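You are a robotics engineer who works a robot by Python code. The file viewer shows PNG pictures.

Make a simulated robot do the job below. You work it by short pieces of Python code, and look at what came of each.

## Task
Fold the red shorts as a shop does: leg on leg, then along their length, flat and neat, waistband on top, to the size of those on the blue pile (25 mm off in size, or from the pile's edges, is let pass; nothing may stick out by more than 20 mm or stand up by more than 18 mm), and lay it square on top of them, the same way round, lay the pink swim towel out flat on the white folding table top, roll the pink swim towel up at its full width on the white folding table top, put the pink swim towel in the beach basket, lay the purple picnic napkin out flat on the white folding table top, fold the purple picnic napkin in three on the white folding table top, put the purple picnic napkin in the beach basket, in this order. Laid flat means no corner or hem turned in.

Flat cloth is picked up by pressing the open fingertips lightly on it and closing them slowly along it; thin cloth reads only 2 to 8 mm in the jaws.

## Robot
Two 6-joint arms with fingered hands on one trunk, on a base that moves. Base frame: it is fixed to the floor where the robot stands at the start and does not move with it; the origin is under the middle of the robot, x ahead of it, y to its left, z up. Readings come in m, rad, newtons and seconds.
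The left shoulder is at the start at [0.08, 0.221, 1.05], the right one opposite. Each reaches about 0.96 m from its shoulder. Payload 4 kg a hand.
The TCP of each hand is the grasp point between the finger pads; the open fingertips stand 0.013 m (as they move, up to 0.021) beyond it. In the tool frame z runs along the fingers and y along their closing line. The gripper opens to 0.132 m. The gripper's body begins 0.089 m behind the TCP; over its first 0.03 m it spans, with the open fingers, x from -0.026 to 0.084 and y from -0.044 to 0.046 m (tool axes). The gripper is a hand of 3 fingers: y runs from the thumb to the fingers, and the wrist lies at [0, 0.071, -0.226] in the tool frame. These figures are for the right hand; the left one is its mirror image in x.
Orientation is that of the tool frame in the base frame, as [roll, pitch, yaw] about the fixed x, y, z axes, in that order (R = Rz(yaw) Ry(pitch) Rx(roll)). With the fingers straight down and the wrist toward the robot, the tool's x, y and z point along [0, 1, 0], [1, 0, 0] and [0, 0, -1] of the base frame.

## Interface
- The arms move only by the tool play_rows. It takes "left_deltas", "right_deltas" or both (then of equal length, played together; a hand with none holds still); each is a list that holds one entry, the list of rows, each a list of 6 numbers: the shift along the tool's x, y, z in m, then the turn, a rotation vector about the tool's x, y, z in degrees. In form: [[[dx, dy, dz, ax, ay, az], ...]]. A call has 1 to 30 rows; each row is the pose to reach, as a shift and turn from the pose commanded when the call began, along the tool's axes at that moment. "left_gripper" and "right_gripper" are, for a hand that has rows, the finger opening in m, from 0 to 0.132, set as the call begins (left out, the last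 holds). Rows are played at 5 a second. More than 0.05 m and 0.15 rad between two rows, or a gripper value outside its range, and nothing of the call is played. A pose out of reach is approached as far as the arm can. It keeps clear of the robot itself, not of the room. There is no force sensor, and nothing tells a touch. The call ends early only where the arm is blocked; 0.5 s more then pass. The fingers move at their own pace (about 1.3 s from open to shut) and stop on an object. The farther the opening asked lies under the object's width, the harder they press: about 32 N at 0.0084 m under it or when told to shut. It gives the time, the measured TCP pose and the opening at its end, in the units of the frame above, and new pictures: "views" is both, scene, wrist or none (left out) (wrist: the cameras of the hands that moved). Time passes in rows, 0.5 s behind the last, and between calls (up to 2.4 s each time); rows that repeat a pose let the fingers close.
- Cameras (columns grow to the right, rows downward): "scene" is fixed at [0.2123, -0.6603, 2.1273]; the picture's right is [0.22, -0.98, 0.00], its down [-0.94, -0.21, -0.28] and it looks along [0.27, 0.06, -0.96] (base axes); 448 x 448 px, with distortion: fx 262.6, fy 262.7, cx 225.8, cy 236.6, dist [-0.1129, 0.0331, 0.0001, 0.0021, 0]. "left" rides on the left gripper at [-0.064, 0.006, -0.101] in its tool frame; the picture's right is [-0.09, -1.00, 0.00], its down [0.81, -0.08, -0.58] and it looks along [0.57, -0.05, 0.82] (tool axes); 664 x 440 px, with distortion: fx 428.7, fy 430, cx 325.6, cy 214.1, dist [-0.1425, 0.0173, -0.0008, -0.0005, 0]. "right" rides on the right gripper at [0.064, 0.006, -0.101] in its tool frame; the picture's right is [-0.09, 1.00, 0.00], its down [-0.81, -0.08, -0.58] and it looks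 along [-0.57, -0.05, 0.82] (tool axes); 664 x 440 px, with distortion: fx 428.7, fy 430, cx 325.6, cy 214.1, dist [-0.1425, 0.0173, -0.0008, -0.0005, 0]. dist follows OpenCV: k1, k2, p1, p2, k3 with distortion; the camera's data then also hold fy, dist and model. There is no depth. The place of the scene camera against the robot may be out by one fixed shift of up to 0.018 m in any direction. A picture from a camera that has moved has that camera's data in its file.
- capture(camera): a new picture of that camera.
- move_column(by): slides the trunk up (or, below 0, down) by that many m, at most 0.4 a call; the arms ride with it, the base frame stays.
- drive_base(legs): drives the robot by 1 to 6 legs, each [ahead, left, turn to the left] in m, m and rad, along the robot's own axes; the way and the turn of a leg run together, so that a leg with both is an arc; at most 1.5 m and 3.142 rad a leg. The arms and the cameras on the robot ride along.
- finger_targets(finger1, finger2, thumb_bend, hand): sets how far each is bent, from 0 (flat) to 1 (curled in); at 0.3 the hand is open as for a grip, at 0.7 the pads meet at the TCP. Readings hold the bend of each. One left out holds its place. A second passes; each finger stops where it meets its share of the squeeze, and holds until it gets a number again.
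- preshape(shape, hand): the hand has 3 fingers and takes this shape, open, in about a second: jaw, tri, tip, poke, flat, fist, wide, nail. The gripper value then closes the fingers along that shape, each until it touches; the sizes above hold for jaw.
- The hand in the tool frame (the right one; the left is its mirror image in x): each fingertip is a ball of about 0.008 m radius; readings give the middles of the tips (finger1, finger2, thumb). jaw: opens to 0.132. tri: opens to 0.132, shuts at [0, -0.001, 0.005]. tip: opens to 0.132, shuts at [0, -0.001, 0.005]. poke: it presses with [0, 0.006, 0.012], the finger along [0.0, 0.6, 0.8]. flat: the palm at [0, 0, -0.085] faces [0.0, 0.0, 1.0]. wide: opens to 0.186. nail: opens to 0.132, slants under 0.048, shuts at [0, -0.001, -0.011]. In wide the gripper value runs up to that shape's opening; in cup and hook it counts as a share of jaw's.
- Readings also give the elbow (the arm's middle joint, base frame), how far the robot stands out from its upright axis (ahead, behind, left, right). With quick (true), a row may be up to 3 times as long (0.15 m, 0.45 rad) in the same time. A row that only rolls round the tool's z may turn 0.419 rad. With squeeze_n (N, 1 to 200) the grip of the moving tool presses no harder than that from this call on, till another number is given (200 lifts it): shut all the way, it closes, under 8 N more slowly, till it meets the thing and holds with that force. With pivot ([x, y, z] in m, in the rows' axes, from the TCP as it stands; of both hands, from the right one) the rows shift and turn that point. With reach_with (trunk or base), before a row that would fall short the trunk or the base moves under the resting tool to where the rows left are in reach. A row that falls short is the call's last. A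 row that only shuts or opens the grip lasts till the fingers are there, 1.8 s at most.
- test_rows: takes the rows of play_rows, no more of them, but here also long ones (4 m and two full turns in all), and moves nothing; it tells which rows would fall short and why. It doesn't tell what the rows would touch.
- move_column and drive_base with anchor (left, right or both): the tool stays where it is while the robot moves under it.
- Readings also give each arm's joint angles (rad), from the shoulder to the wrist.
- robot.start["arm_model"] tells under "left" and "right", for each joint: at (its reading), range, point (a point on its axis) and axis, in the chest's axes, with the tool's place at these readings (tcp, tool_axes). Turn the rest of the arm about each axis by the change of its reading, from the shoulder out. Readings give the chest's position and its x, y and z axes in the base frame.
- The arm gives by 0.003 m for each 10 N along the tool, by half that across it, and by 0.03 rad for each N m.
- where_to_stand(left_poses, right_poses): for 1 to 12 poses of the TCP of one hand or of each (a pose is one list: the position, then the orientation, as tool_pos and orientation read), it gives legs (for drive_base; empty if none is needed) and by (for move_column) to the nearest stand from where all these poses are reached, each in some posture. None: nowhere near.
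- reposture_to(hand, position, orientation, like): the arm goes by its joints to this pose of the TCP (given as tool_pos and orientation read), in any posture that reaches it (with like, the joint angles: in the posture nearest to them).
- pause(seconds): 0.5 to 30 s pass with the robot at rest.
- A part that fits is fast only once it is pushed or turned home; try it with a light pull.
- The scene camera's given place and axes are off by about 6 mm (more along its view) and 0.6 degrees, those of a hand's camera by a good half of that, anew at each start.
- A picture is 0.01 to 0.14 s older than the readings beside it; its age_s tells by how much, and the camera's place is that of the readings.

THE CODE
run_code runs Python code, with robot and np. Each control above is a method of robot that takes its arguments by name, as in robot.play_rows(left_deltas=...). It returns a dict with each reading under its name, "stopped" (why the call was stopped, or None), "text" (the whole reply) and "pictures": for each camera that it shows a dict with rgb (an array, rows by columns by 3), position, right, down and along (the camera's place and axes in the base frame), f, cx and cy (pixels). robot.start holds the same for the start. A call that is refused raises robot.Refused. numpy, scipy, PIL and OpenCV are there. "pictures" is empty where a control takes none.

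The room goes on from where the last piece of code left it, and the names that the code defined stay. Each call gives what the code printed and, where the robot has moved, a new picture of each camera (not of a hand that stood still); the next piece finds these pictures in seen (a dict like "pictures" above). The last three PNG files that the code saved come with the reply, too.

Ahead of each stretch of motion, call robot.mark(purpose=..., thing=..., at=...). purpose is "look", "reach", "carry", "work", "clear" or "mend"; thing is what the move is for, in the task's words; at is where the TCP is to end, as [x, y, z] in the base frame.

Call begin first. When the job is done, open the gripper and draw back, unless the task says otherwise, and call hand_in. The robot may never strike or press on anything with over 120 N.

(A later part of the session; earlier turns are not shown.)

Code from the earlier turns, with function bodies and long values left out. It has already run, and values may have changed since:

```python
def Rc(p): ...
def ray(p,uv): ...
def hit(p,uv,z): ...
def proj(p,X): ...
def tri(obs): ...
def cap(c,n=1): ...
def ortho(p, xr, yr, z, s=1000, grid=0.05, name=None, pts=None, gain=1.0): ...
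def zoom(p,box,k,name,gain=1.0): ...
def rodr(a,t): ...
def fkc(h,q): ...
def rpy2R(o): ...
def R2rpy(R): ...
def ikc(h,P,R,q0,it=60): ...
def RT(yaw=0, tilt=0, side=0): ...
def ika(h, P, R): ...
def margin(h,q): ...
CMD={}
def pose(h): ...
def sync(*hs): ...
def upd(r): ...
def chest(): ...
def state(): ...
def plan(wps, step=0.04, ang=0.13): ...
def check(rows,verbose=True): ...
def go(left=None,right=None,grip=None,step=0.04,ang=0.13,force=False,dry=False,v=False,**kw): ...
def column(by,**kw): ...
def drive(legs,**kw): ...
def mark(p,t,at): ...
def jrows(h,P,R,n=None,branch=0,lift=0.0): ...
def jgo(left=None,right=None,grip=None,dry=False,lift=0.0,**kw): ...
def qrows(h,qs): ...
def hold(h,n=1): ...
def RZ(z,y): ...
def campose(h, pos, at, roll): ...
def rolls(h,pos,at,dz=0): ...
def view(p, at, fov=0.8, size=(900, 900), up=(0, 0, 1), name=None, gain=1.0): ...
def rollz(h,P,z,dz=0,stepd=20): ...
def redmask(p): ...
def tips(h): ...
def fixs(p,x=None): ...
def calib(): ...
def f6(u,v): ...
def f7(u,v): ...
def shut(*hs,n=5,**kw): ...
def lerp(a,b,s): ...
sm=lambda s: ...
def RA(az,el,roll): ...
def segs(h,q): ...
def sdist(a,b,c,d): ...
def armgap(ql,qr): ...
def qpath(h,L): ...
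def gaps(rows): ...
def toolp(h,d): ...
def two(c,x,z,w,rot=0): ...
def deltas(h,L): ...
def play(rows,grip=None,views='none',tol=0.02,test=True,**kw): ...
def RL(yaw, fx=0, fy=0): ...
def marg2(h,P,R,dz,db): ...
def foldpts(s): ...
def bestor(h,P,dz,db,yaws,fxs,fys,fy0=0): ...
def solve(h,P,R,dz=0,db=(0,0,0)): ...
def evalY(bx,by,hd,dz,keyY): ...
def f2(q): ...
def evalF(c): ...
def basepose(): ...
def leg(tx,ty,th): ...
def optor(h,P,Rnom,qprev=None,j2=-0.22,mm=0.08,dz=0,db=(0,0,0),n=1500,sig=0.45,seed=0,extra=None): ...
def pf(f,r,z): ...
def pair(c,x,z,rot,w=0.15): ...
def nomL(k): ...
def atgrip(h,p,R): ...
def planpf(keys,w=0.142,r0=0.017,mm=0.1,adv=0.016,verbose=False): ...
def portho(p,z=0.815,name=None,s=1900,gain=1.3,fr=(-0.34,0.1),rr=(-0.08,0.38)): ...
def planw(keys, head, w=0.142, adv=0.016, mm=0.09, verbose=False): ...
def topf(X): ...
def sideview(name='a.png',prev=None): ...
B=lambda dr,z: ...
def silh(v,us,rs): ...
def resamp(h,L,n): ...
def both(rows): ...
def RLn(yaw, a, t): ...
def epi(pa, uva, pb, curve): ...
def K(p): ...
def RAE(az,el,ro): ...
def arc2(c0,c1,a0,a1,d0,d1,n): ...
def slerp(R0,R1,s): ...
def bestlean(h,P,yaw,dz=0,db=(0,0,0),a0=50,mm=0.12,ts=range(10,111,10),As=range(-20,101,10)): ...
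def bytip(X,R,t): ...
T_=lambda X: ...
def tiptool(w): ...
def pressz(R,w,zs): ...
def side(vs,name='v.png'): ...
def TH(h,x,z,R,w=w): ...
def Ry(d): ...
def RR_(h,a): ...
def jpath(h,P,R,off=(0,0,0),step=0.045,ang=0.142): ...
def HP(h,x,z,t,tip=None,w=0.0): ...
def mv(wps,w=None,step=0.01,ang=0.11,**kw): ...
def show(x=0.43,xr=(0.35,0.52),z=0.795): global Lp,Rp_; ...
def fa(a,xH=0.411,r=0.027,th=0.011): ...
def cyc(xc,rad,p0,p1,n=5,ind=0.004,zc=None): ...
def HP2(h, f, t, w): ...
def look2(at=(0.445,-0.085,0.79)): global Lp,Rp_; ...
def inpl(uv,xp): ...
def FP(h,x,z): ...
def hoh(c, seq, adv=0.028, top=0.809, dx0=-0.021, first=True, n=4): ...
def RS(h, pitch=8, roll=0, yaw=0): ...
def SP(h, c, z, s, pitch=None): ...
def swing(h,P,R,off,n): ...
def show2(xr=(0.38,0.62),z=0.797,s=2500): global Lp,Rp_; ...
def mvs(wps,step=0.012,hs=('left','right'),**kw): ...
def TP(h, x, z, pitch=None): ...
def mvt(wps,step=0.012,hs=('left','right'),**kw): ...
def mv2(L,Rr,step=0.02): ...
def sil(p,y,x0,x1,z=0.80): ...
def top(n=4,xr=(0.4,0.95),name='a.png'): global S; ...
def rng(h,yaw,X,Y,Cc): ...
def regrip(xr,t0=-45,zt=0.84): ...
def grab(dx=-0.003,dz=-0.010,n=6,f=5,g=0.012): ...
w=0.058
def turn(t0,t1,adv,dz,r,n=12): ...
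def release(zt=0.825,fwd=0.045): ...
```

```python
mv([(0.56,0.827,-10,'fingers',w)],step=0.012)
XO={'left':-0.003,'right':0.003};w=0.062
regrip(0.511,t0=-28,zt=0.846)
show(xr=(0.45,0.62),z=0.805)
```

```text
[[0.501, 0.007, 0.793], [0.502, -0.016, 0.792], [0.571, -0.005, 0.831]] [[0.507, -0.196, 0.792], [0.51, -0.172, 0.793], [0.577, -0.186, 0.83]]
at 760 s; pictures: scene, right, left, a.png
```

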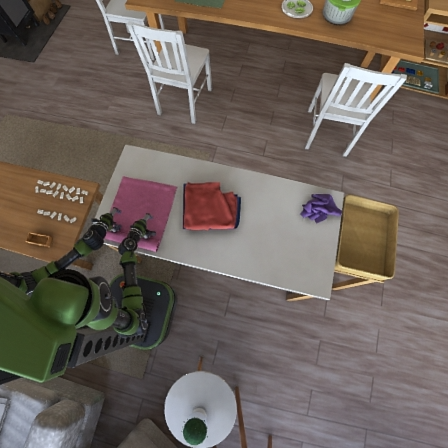

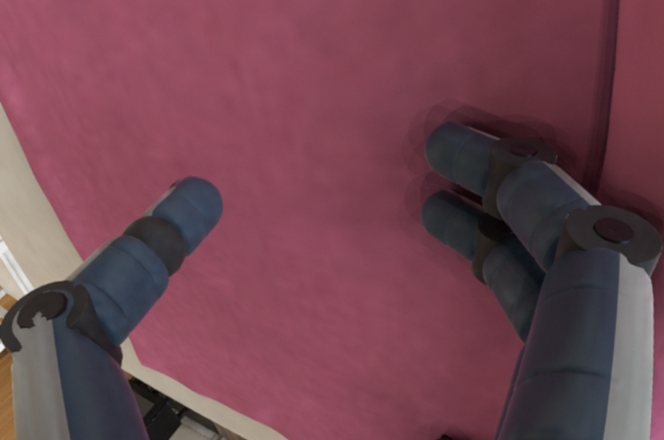

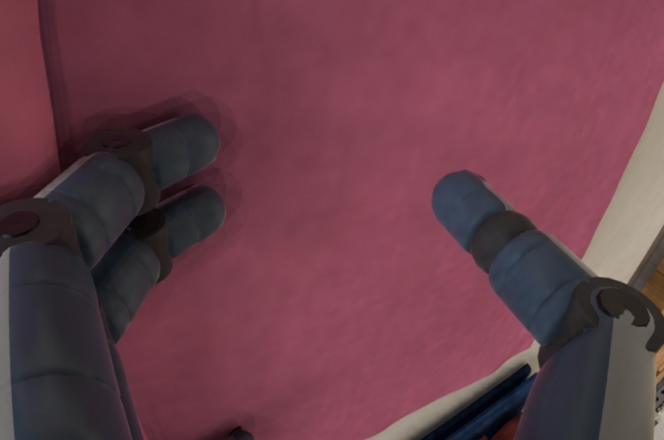

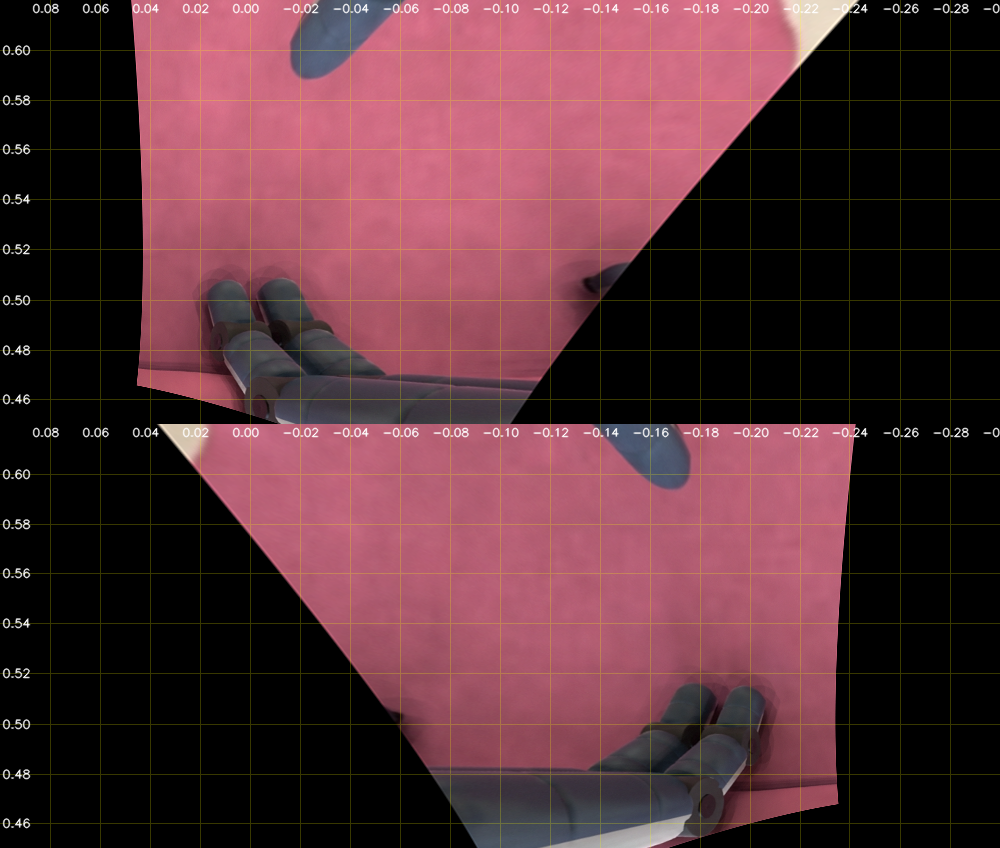

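```python
top(xr=(0.33,0.88));state()
```

```text
left [ 0.5337 -0.0046  0.8158] err [-0.0001  0.0014  0.0015] rot err 0.3 w 0.0613 q [-0.61 -0.26  0.    1.74 -1.03 -0.66 -1.96]
right [ 0.5397 -0.1845  0.8153] err [-0.0001 -0.0015  0.001 ] rot err 0.2 w 0.0609 q [-0.43 -0.31  0.    1.79 -0.94 -0.55 -2.1 ]
base [0.0596, -0.0529, 0.003] chest [0.0552, -0.0746, 1.4186] t 760.2
at 760 s; pictures: a.png
```

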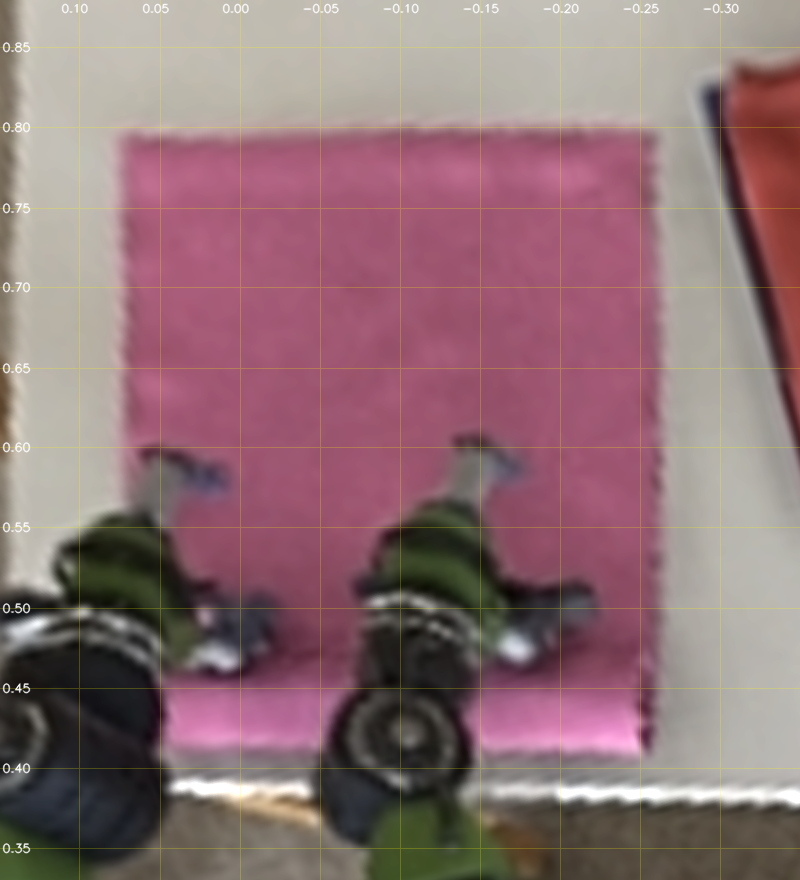

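```python
mark('mend','pink swim towel',[0.44,-0.184,0.86])
XO={'left':-0.001,'right':0.001}
mv([(0.512,0.815,-26,'fingers',w),(0.50,0.85,-24,'fingers',w),(0.405,0.85,-24,'fingers',w)],step=0.03)
show(xr=(0.37,0.54),z=0.805)
```

```text
[[0.403, 0.007, 0.852], [0.404, -0.016, 0.851], [0.476, -0.005, 0.885]] [[0.406, -0.196, 0.853], [0.406, -0.172, 0.851], [0.478, -0.187, 0.886]]
at 762 s; pictures: scene, right, left, a.png
```

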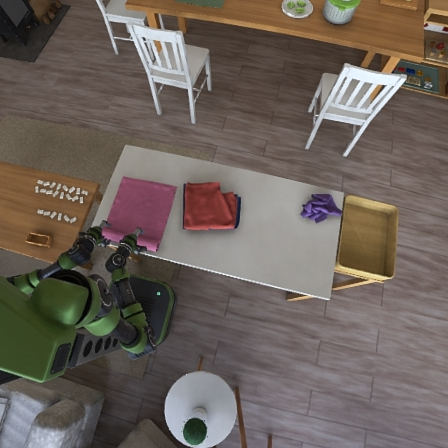

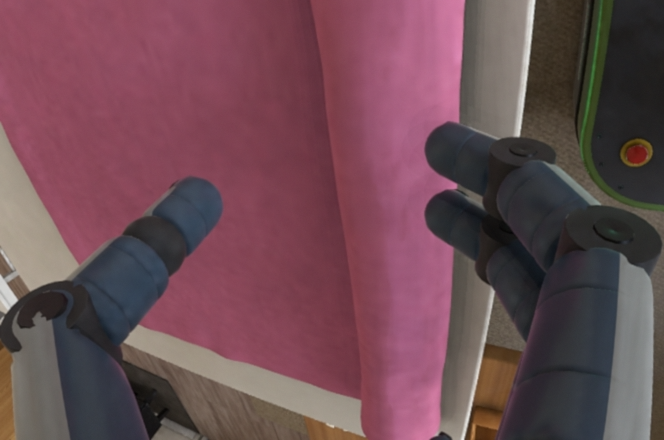

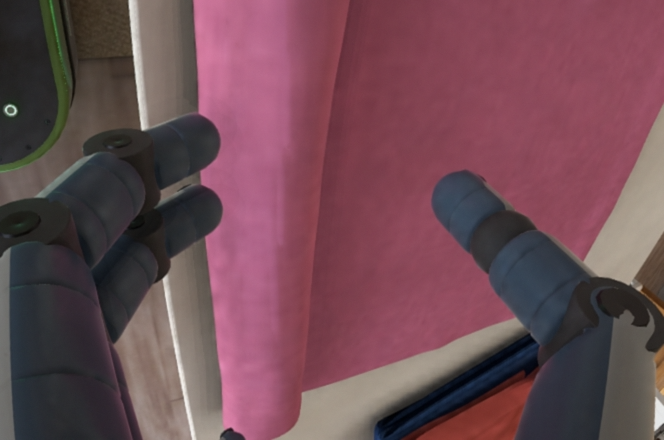

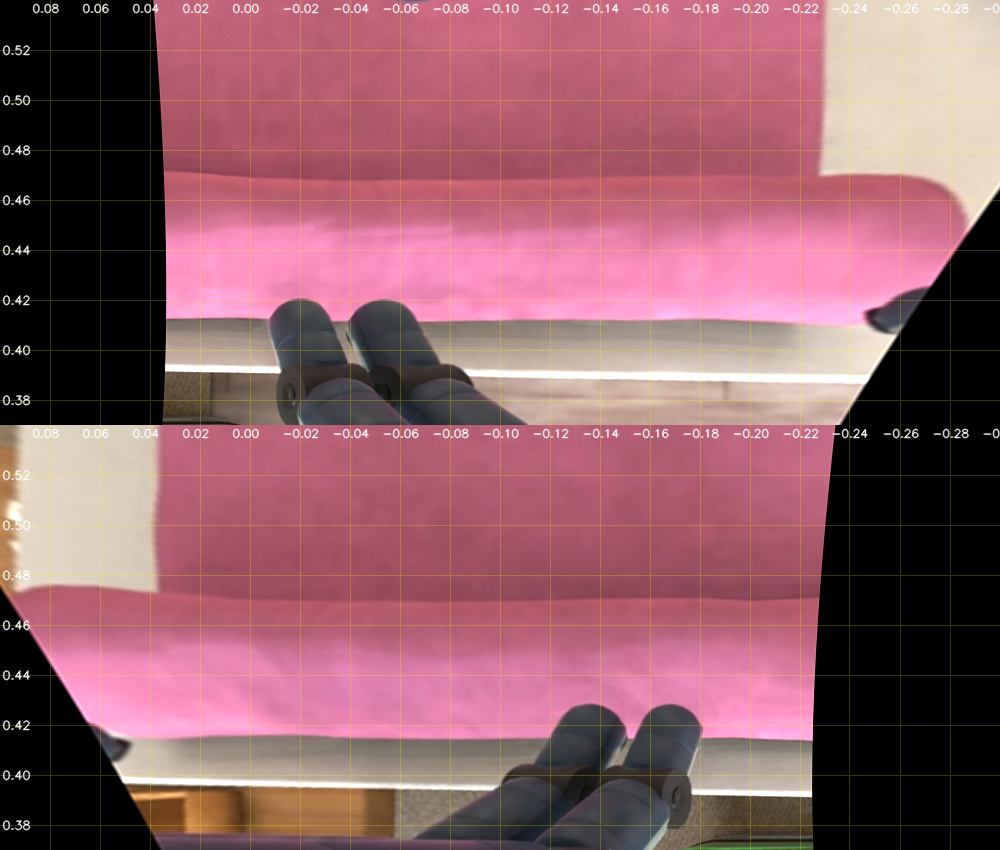

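```python
mark('work','pink swim towel',[0.50,-0.184,0.826])
w=0.06
mv([(0.400,0.815,-27,'fingers',w),(0.40,0.797,-28,'fingers',w),(0.406,0.7912,-28,'fingers',w)],step=0.02)
grab(dx=0.004,dz=-0.006,g=0.0)
turn(-28,60,0.004,0.018,0.008,n=11)
release(zt=0.826,fwd=0.052)
show(xr=(0.42,0.59),z=0.805);top(name='c.png',n=2,xr=(0.4,0.85))
```

```text
grip [ 0.439 -0.006  0.808] 0.0002 0.0013 [[0.436, 0.007, 0.799], [0.436, -0.017, 0.8], [0.457, -0.005, 0.814]]
turned [[0.444, 0.006, 0.827], [0.443, -0.016, 0.828], [0.457, -0.005, 0.81]] 0.0005 0.0021
[[0.493, 0.008, 0.826], [0.494, -0.017, 0.827], [0.57, -0.005, 0.838]] [[0.495, -0.196, 0.827], [0.496, -0.172, 0.826], [0.572, -0.186, 0.837]]
at 774 s; pictures: scene, right, left, a.png, c.png
```

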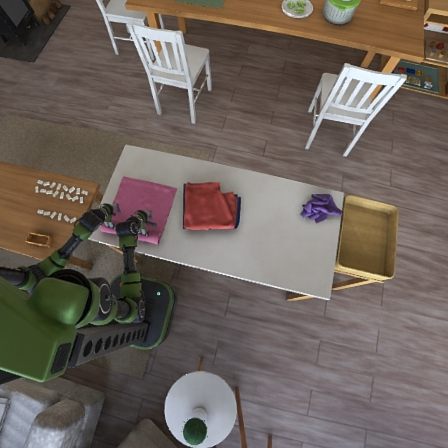

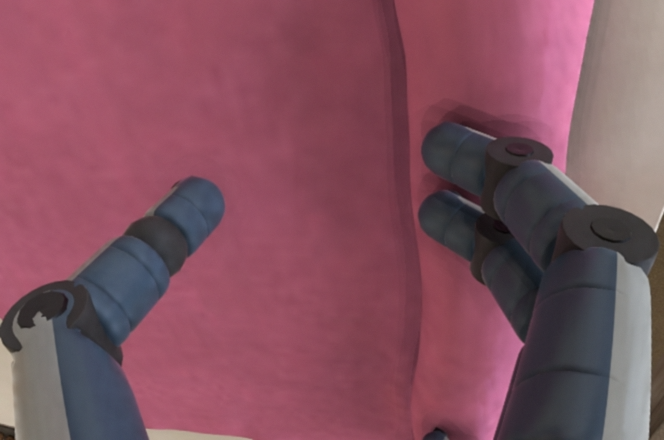

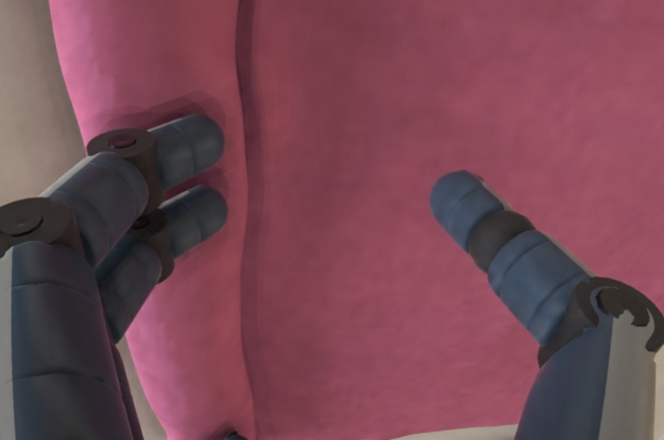

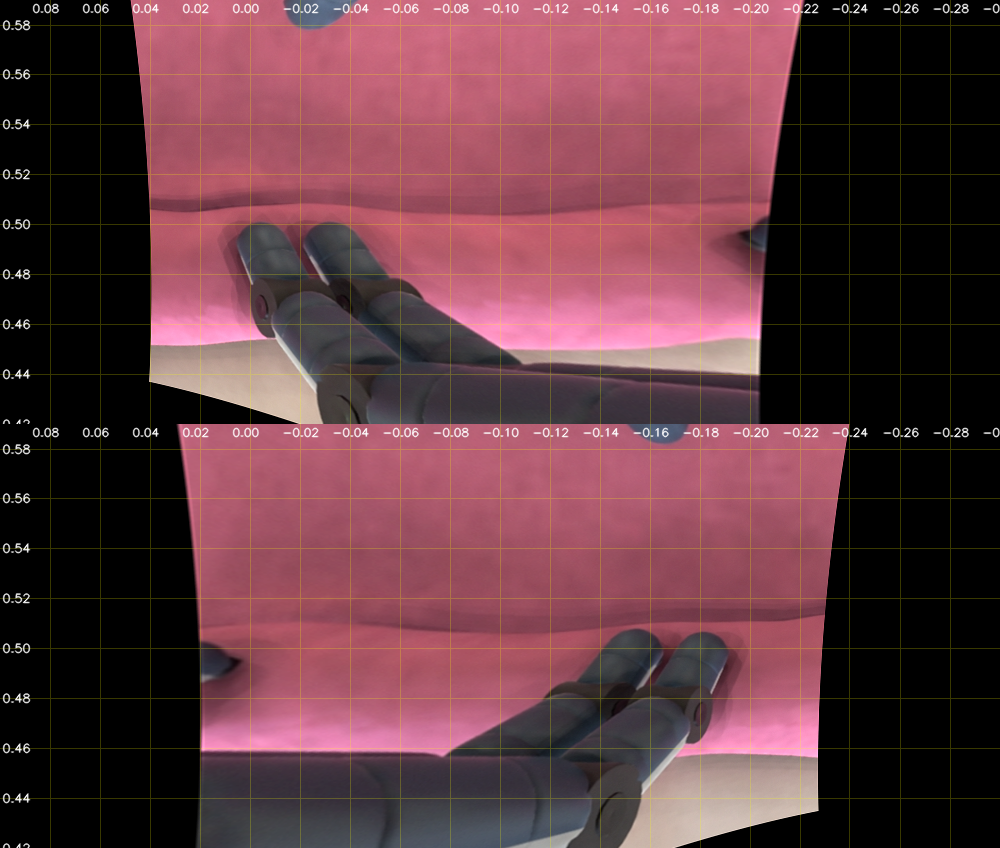

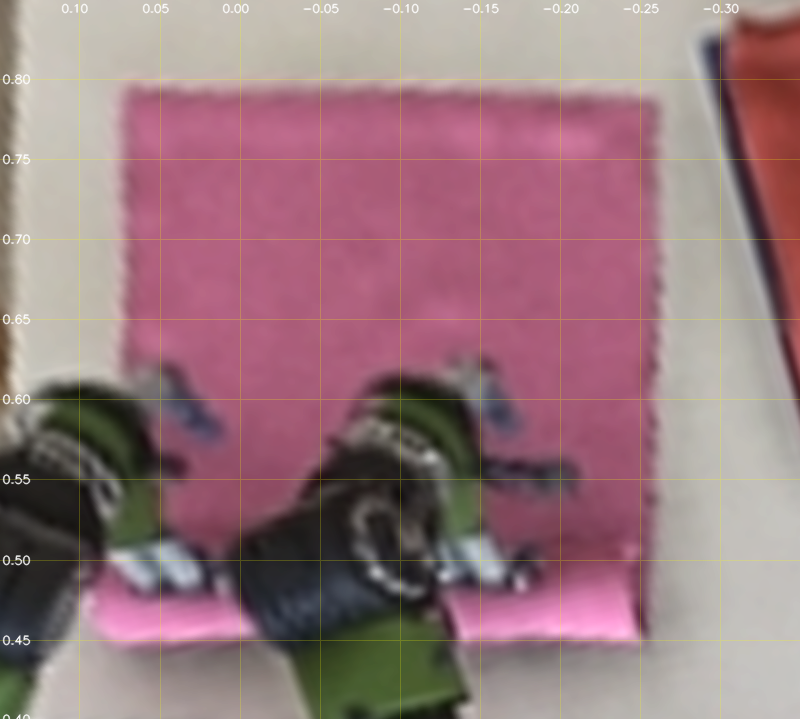

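```python
def regrip2(xr,t0=-28,zt=0.845,order=('left','right')):
    for h in order:
        f=tips(h)[:2].mean(0);t=np.degrees(np.arctan2(-CMD[h][1][0,2],-CMD[h][1][2,2]))
        L=[(f[0]-0.006,zt),(xr+0.002,zt-0.003),(xr-0.013,0.817),(xr-0.007,0.7912)]
        T_=np.interp([0.2,0.5,0.8,1],[0,1],[t,t0])
        go(**{h:[HP(h,a,b,c,'fingers',w) for (a,b),c in zip(L,T_)]},step=0.03,ang=0.149)
XO={'left':-0.002,'right':0.002}
regrip2(0.453)
show(xr=(0.42,0.59),z=0.805)
```

```text
[[0.441, 0.006, 0.792], [0.442, -0.018, 0.793], [0.509, -0.006, 0.83]] [[0.447, -0.197, 0.794], [0.447, -0.173, 0.794], [0.515, -0.188, 0.832]]
at 777 s; pictures: scene, right, left, a.png
```

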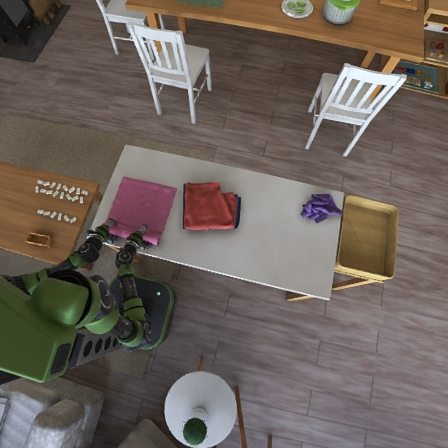

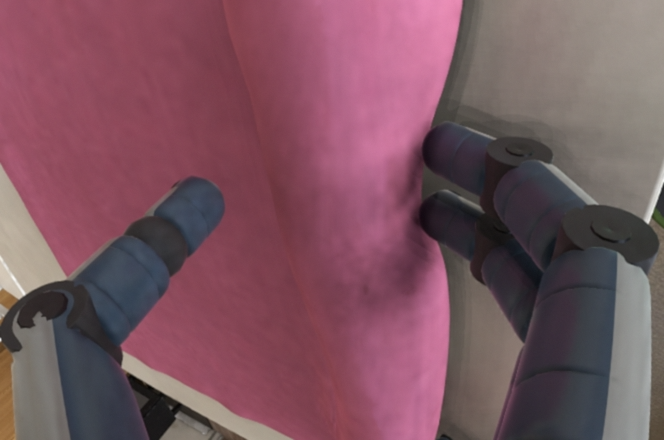

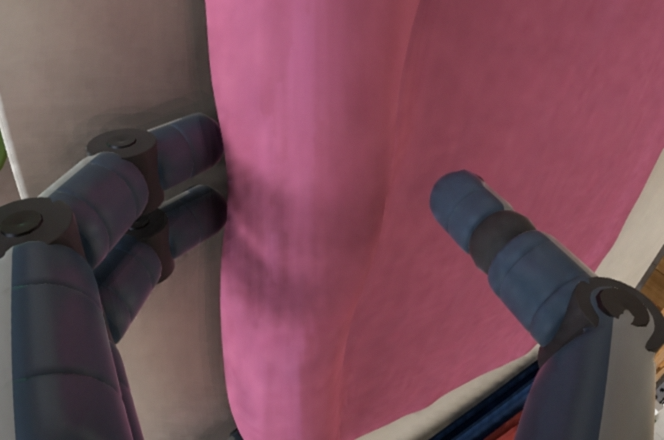

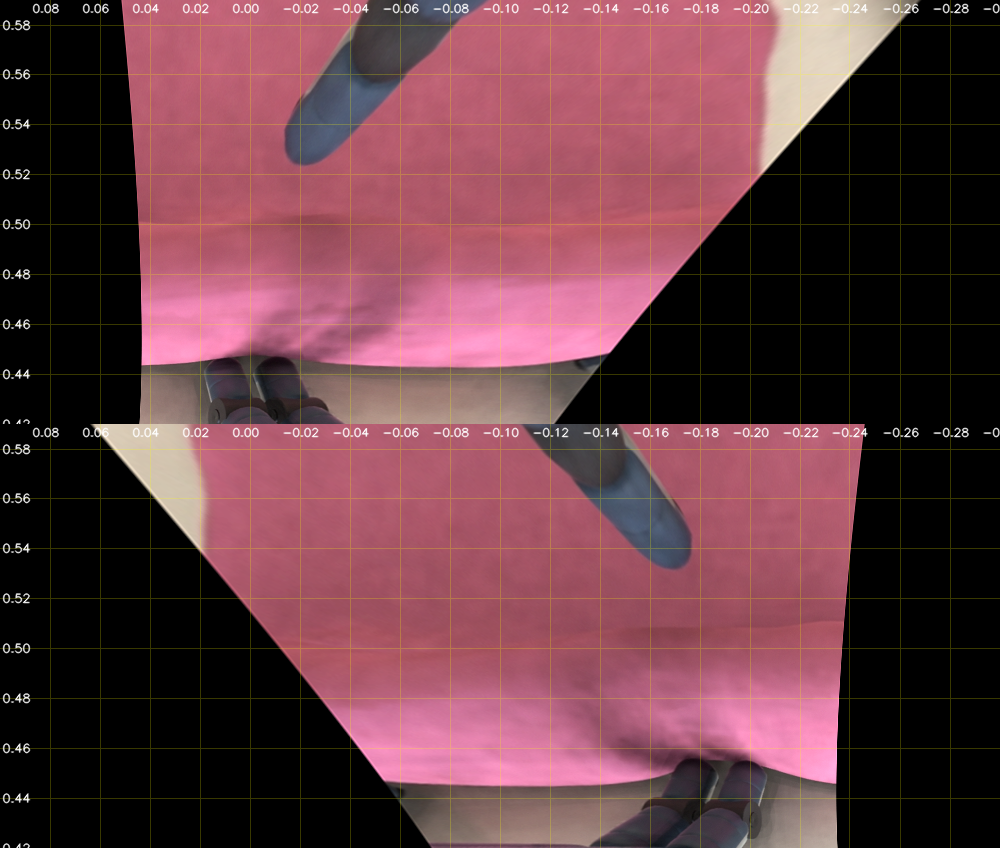

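```python
grab(dx=0.002,dz=-0.006,g=0.0)
XO={'left':-0.001,'right':0.001}
turn(-28,60,-0.002,0.019,0.008,n=11)
release(zt=0.827,fwd=0.046)
show(xr=(0.44,0.61),z=0.805);top(name='c.png',n=2,xr=(0.4,0.85))
```

```text
grip [ 0.476 -0.006  0.808] 0.0079 0.0079 [[0.471, 0.007, 0.799], [0.471, -0.017, 0.8], [0.495, -0.005, 0.814]]
turned [[0.475, 0.008, 0.83], [0.474, -0.017, 0.829], [0.49, -0.005, 0.807]] 0.0072 0.0075
[[0.519, 0.006, 0.829], [0.518, -0.018, 0.83], [0.594, -0.005, 0.84]] [[0.522, -0.195, 0.828], [0.522, -0.171, 0.828], [0.599, -0.185, 0.838]]
at 788 s; pictures: scene, right, left, a.png, c.png
```

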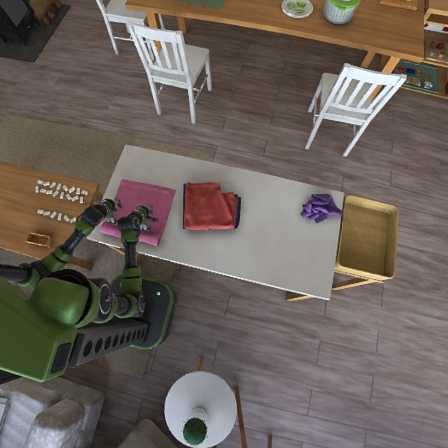

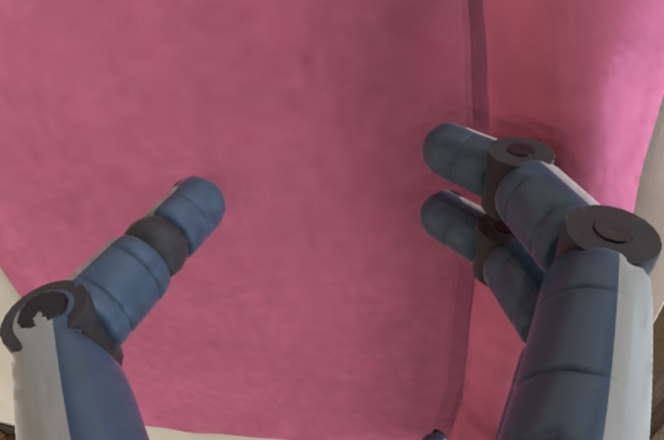

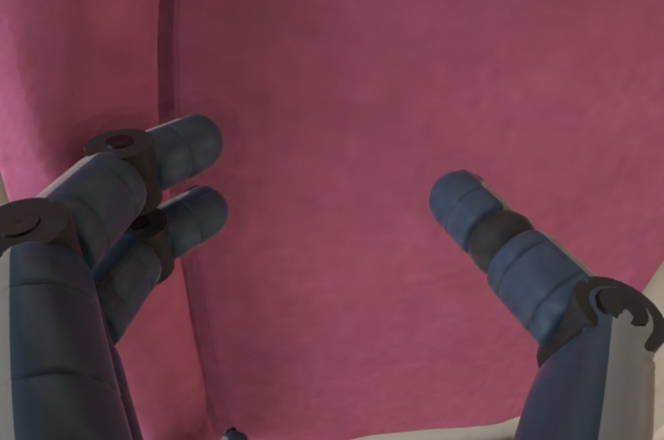

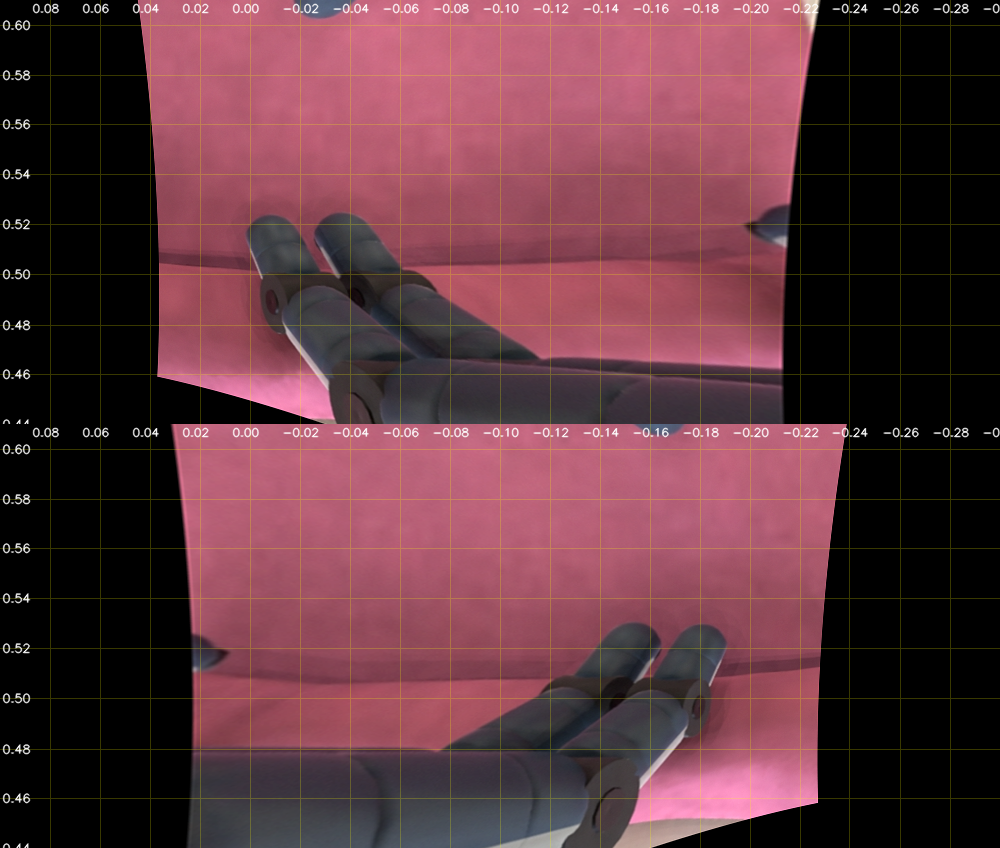

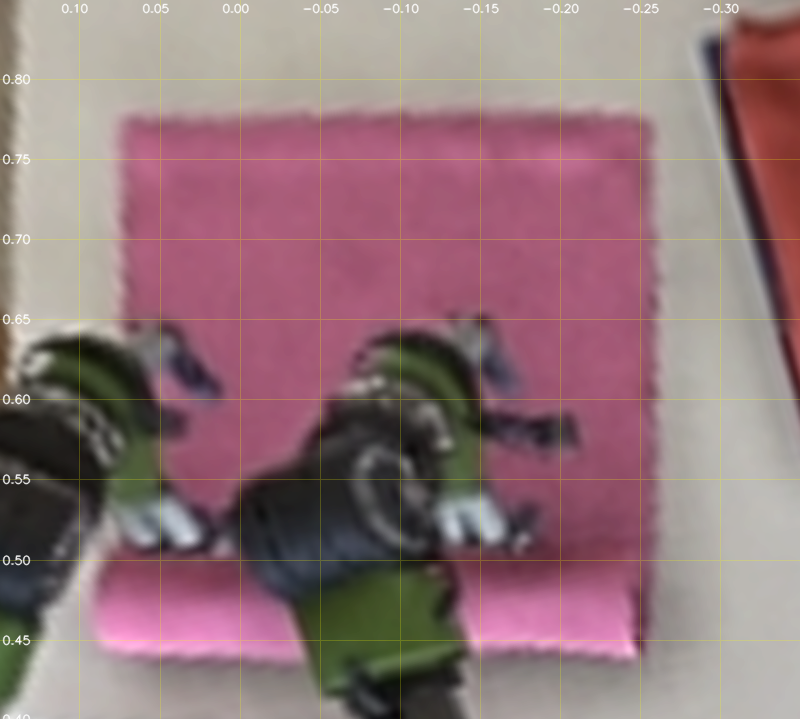

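```python
regrip(0.440,t0=-32,zt=0.85)
show(xr=(0.41,0.58),z=0.805)
```

```text
[[0.433, 0.005, 0.793], [0.432, -0.019, 0.793], [0.497, -0.005, 0.834]] [[0.436, -0.197, 0.792], [0.437, -0.173, 0.792], [0.501, -0.187, 0.835]]
at 791 s; pictures: scene, right, left, a.png
```

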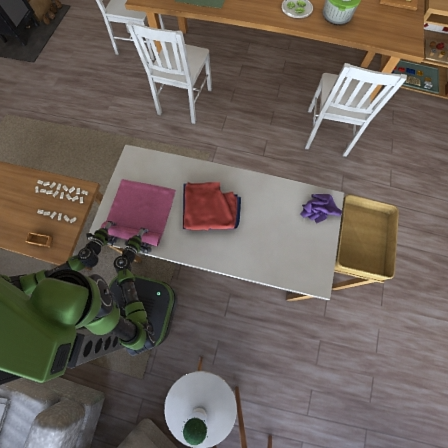

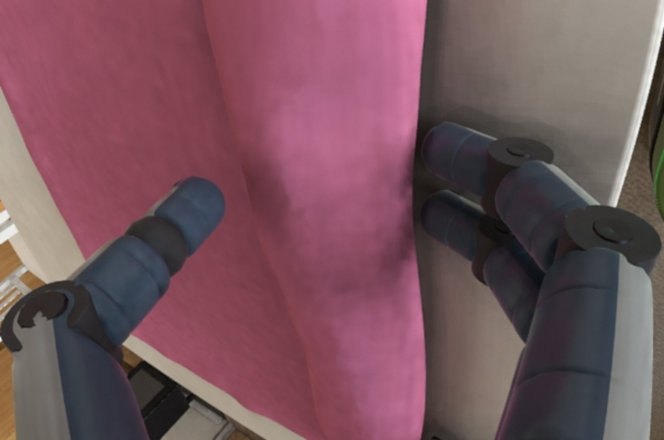

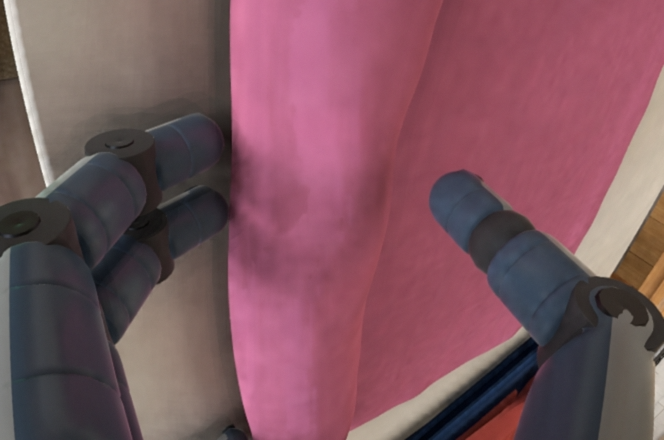

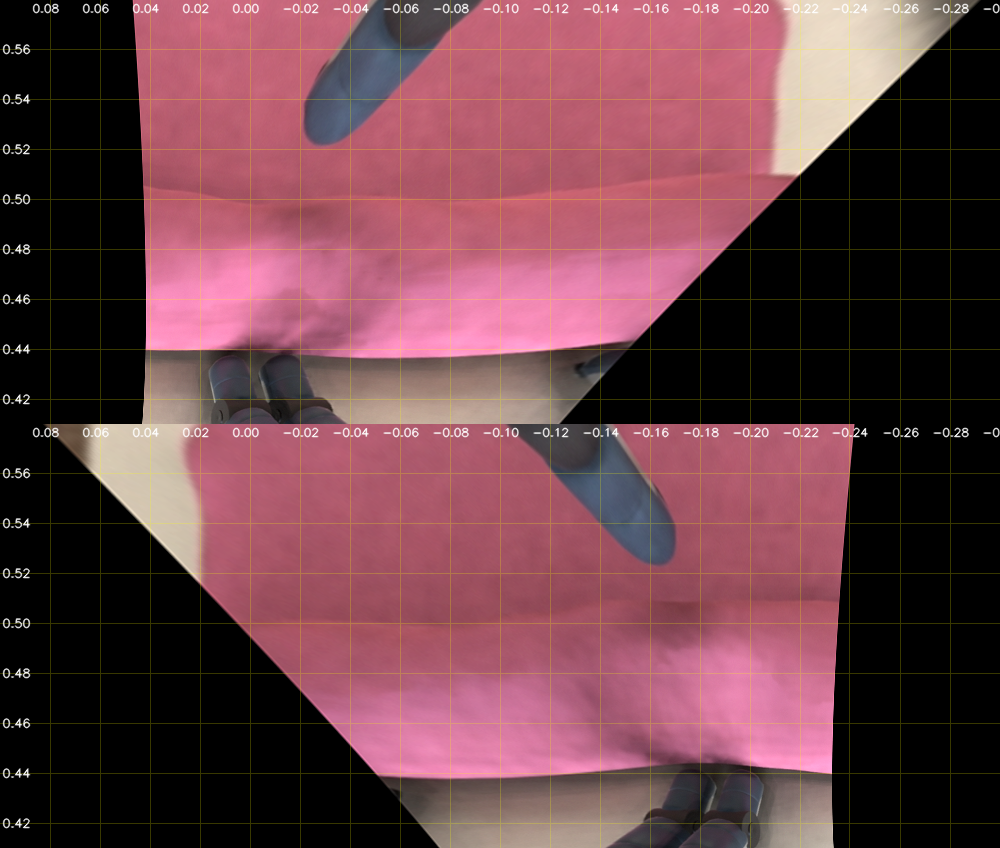

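```python
def back(h,xr,t0=-32,zt=0.846):
    f=tips(h)[:2].mean(0);fx=f[0]-XO[h]
    go(**{h:[HP(h,fx,f[2]+0.004,53.5,'fingers',0.036),HP(h,fx-0.002,zt-0.004,36.5,'fingers',0.036)]},grip={h:0.036},step=0.02,ang=0.1495)
    go(**{h:[HP(h,xr+0.008,zt,19.5,'fingers',w),HP(h,xr-0.012,0.826,-6,'fingers',w),HP(h,xr-0.013,0.805,-23.2,'fingers',w),HP(h,xr-0.007,0.7912,t0,'fingers',w)]},grip={h:w},step=0.03,ang=0.154*0.97)
grab(dx=0.007,dz=-0.008,g=0.0)
turn(-32,62,0.008,0.019,0.008,n=11)
fx=tips('left')[:2].mean(0)[0]-XO['left']
back('left',fx-0.027)
show(xr=(0.41,0.58),z=0.805);top(name='c.png',n=2,xr=(0.4,0.85))
```

```text
grip [ 0.469 -0.006  0.808] 0.0031 0.0125 [[0.464, 0.006, 0.799], [0.464, -0.018, 0.799], [0.487, -0.006, 0.815]]
turned [[0.477, 0.009, 0.829], [0.477, -0.014, 0.83], [0.492, -0.003, 0.811]] 0.0038 0.0112
[[0.442, 0.006, 0.794], [0.441, -0.018, 0.794], [0.506, -0.006, 0.835]] [[0.48, -0.196, 0.831], [0.48, -0.172, 0.832], [0.495, -0.185, 0.809]]
at 802 s; pictures: scene, right, left, a.png, c.png
```

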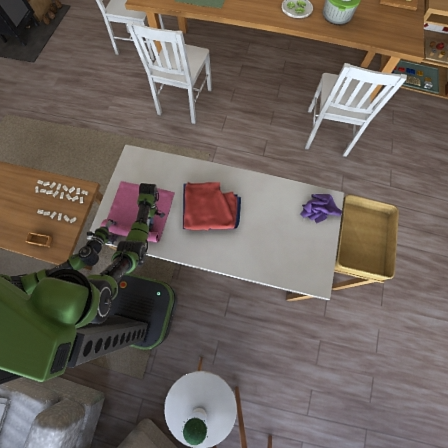

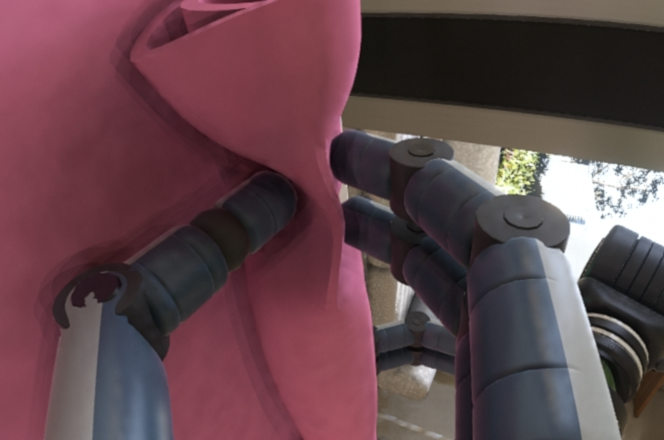

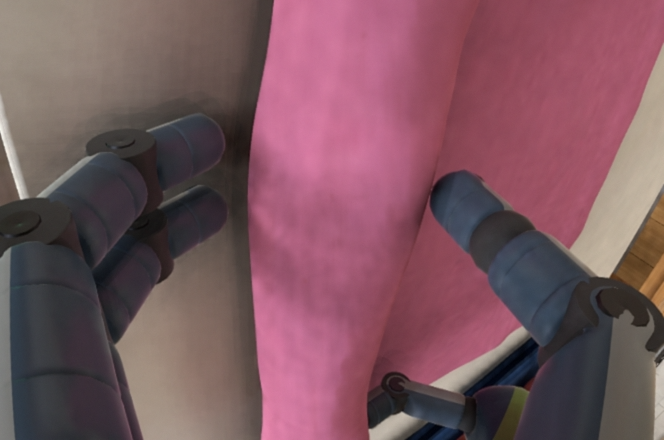

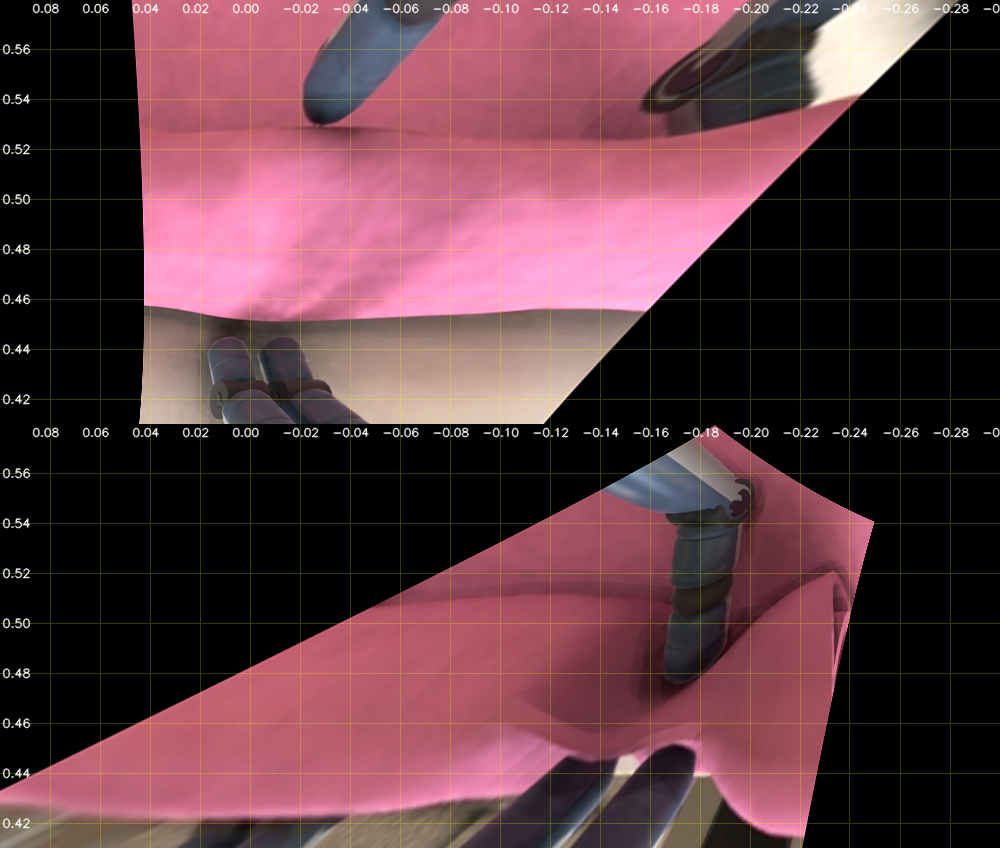

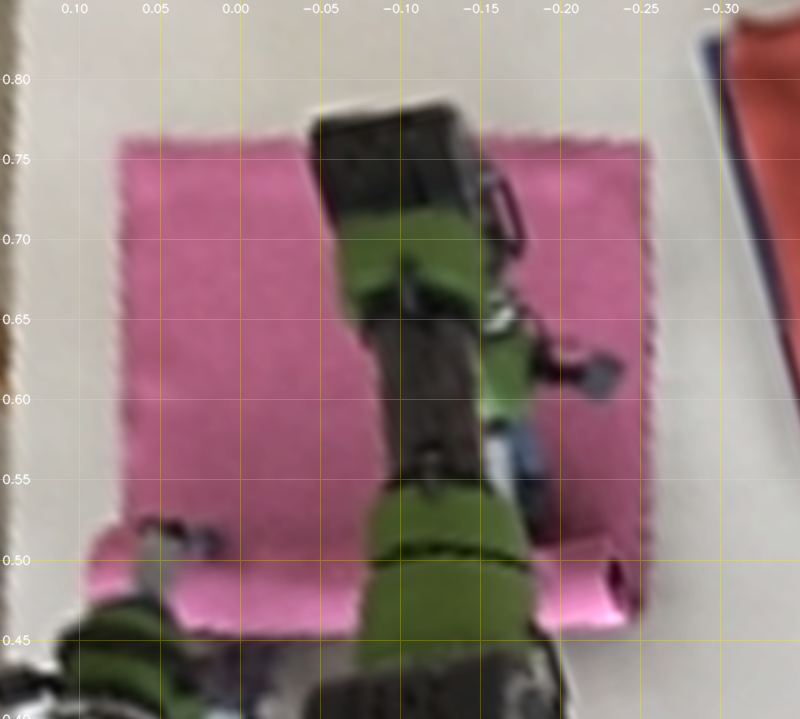

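```python
go(left=[HP('left',0.448,0.7912,-32,'fingers',w)],step=0.01)
back('right',0.455)
show(xr=(0.41,0.58),z=0.805);top(name='c.png',n=2,xr=(0.4,0.85))
```

```text
[[0.444, 0.007, 0.791], [0.443, -0.017, 0.791], [0.508, -0.005, 0.833]] [[0.448, -0.196, 0.793], [0.448, -0.172, 0.794], [0.513, -0.186, 0.835]]
at 807 s; pictures: scene, right, left, a.png, c.png
```

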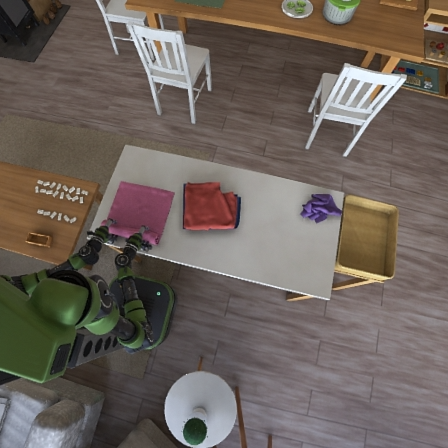

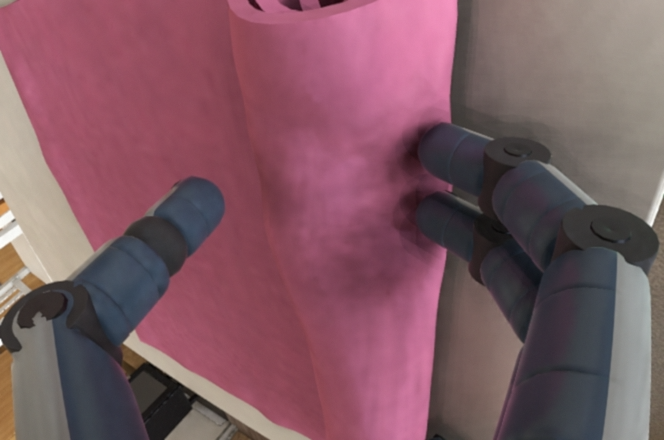

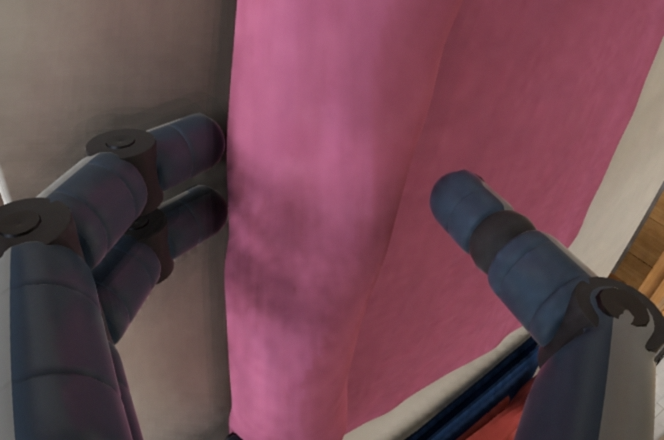

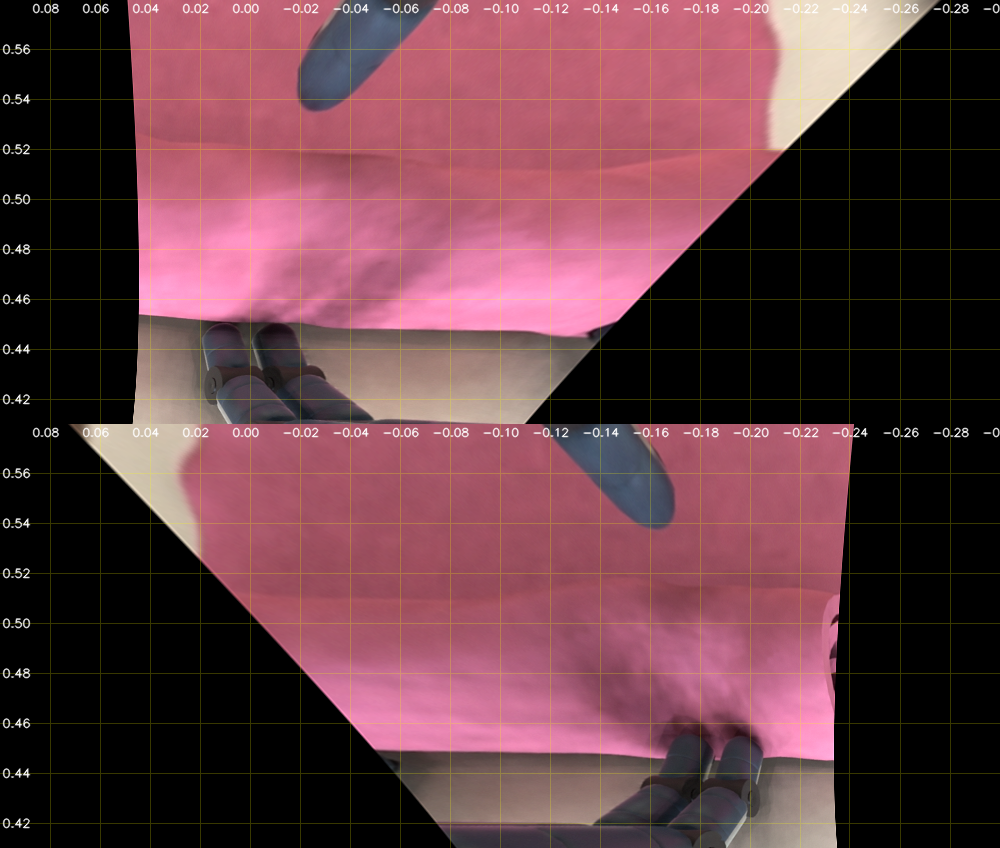

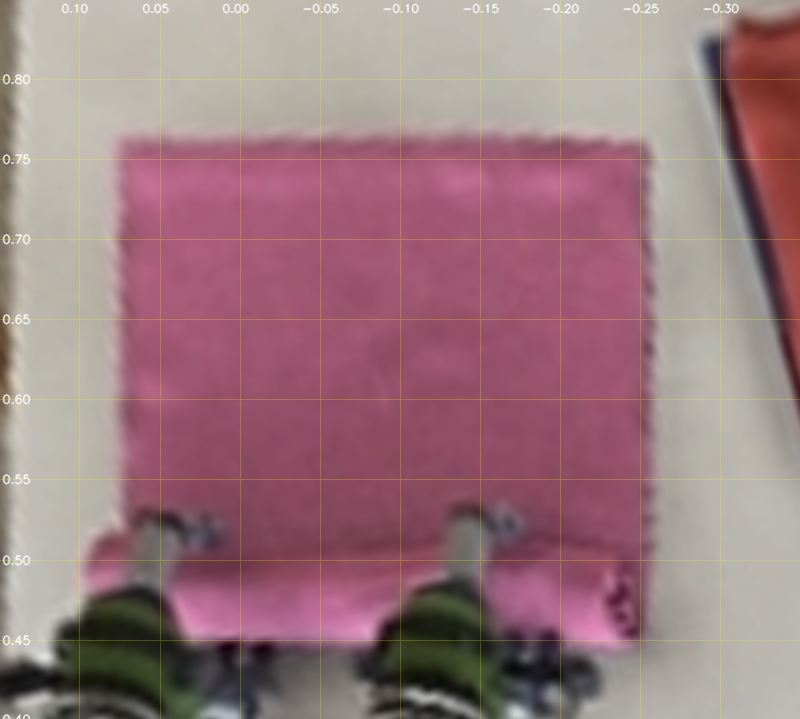

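```python
XO={'left':0.0,'right':0.0};TL=-28
def stroke(c,H=0.0,end=0.024):
    P=[(c-0.030,0.797),(c-0.024,0.806+H/2),(c-0.010,0.818+H*0.8),(c+0.007,0.826+H),(c+end,0.827+H)]
    mv([(a,b,TL,'fingers',w) for a,b in P],step=0.011)
def ret(c,H=0.0,order=('left','right')):
    # c: the roll's middle now
    rows={'left':[],'right':[]};at={h:CMD[h] for h in rows}
    for h in order:
        f=tips(h)[:2].mean(0);o='left' if h=='right' else 'right'
        for a,b in [(f[0]-XO[h]-0.008,0.836+H),(c-0.034,0.828+H),(c-0.041,0.808),(c-0.035,0.7912)]:
            at[h]=HP(h,a,b,TL,'fingers',w);rows[h].append(at[h]);rows[o].append(at[o])
    assert check(rows,False);play(rows)
stroke(0.477)
show(xr=(0.43,0.60),z=0.805);top(name='c.png',n=2,xr=(0.4,0.85))
```

```text
[[0.501, 0.006, 0.828], [0.5, -0.019, 0.828], [0.568, -0.007, 0.865]] [[0.499, -0.196, 0.826], [0.5, -0.172, 0.827], [0.568, -0.186, 0.864]]
at 810 s; pictures: scene, right, left, a.png, c.png
```

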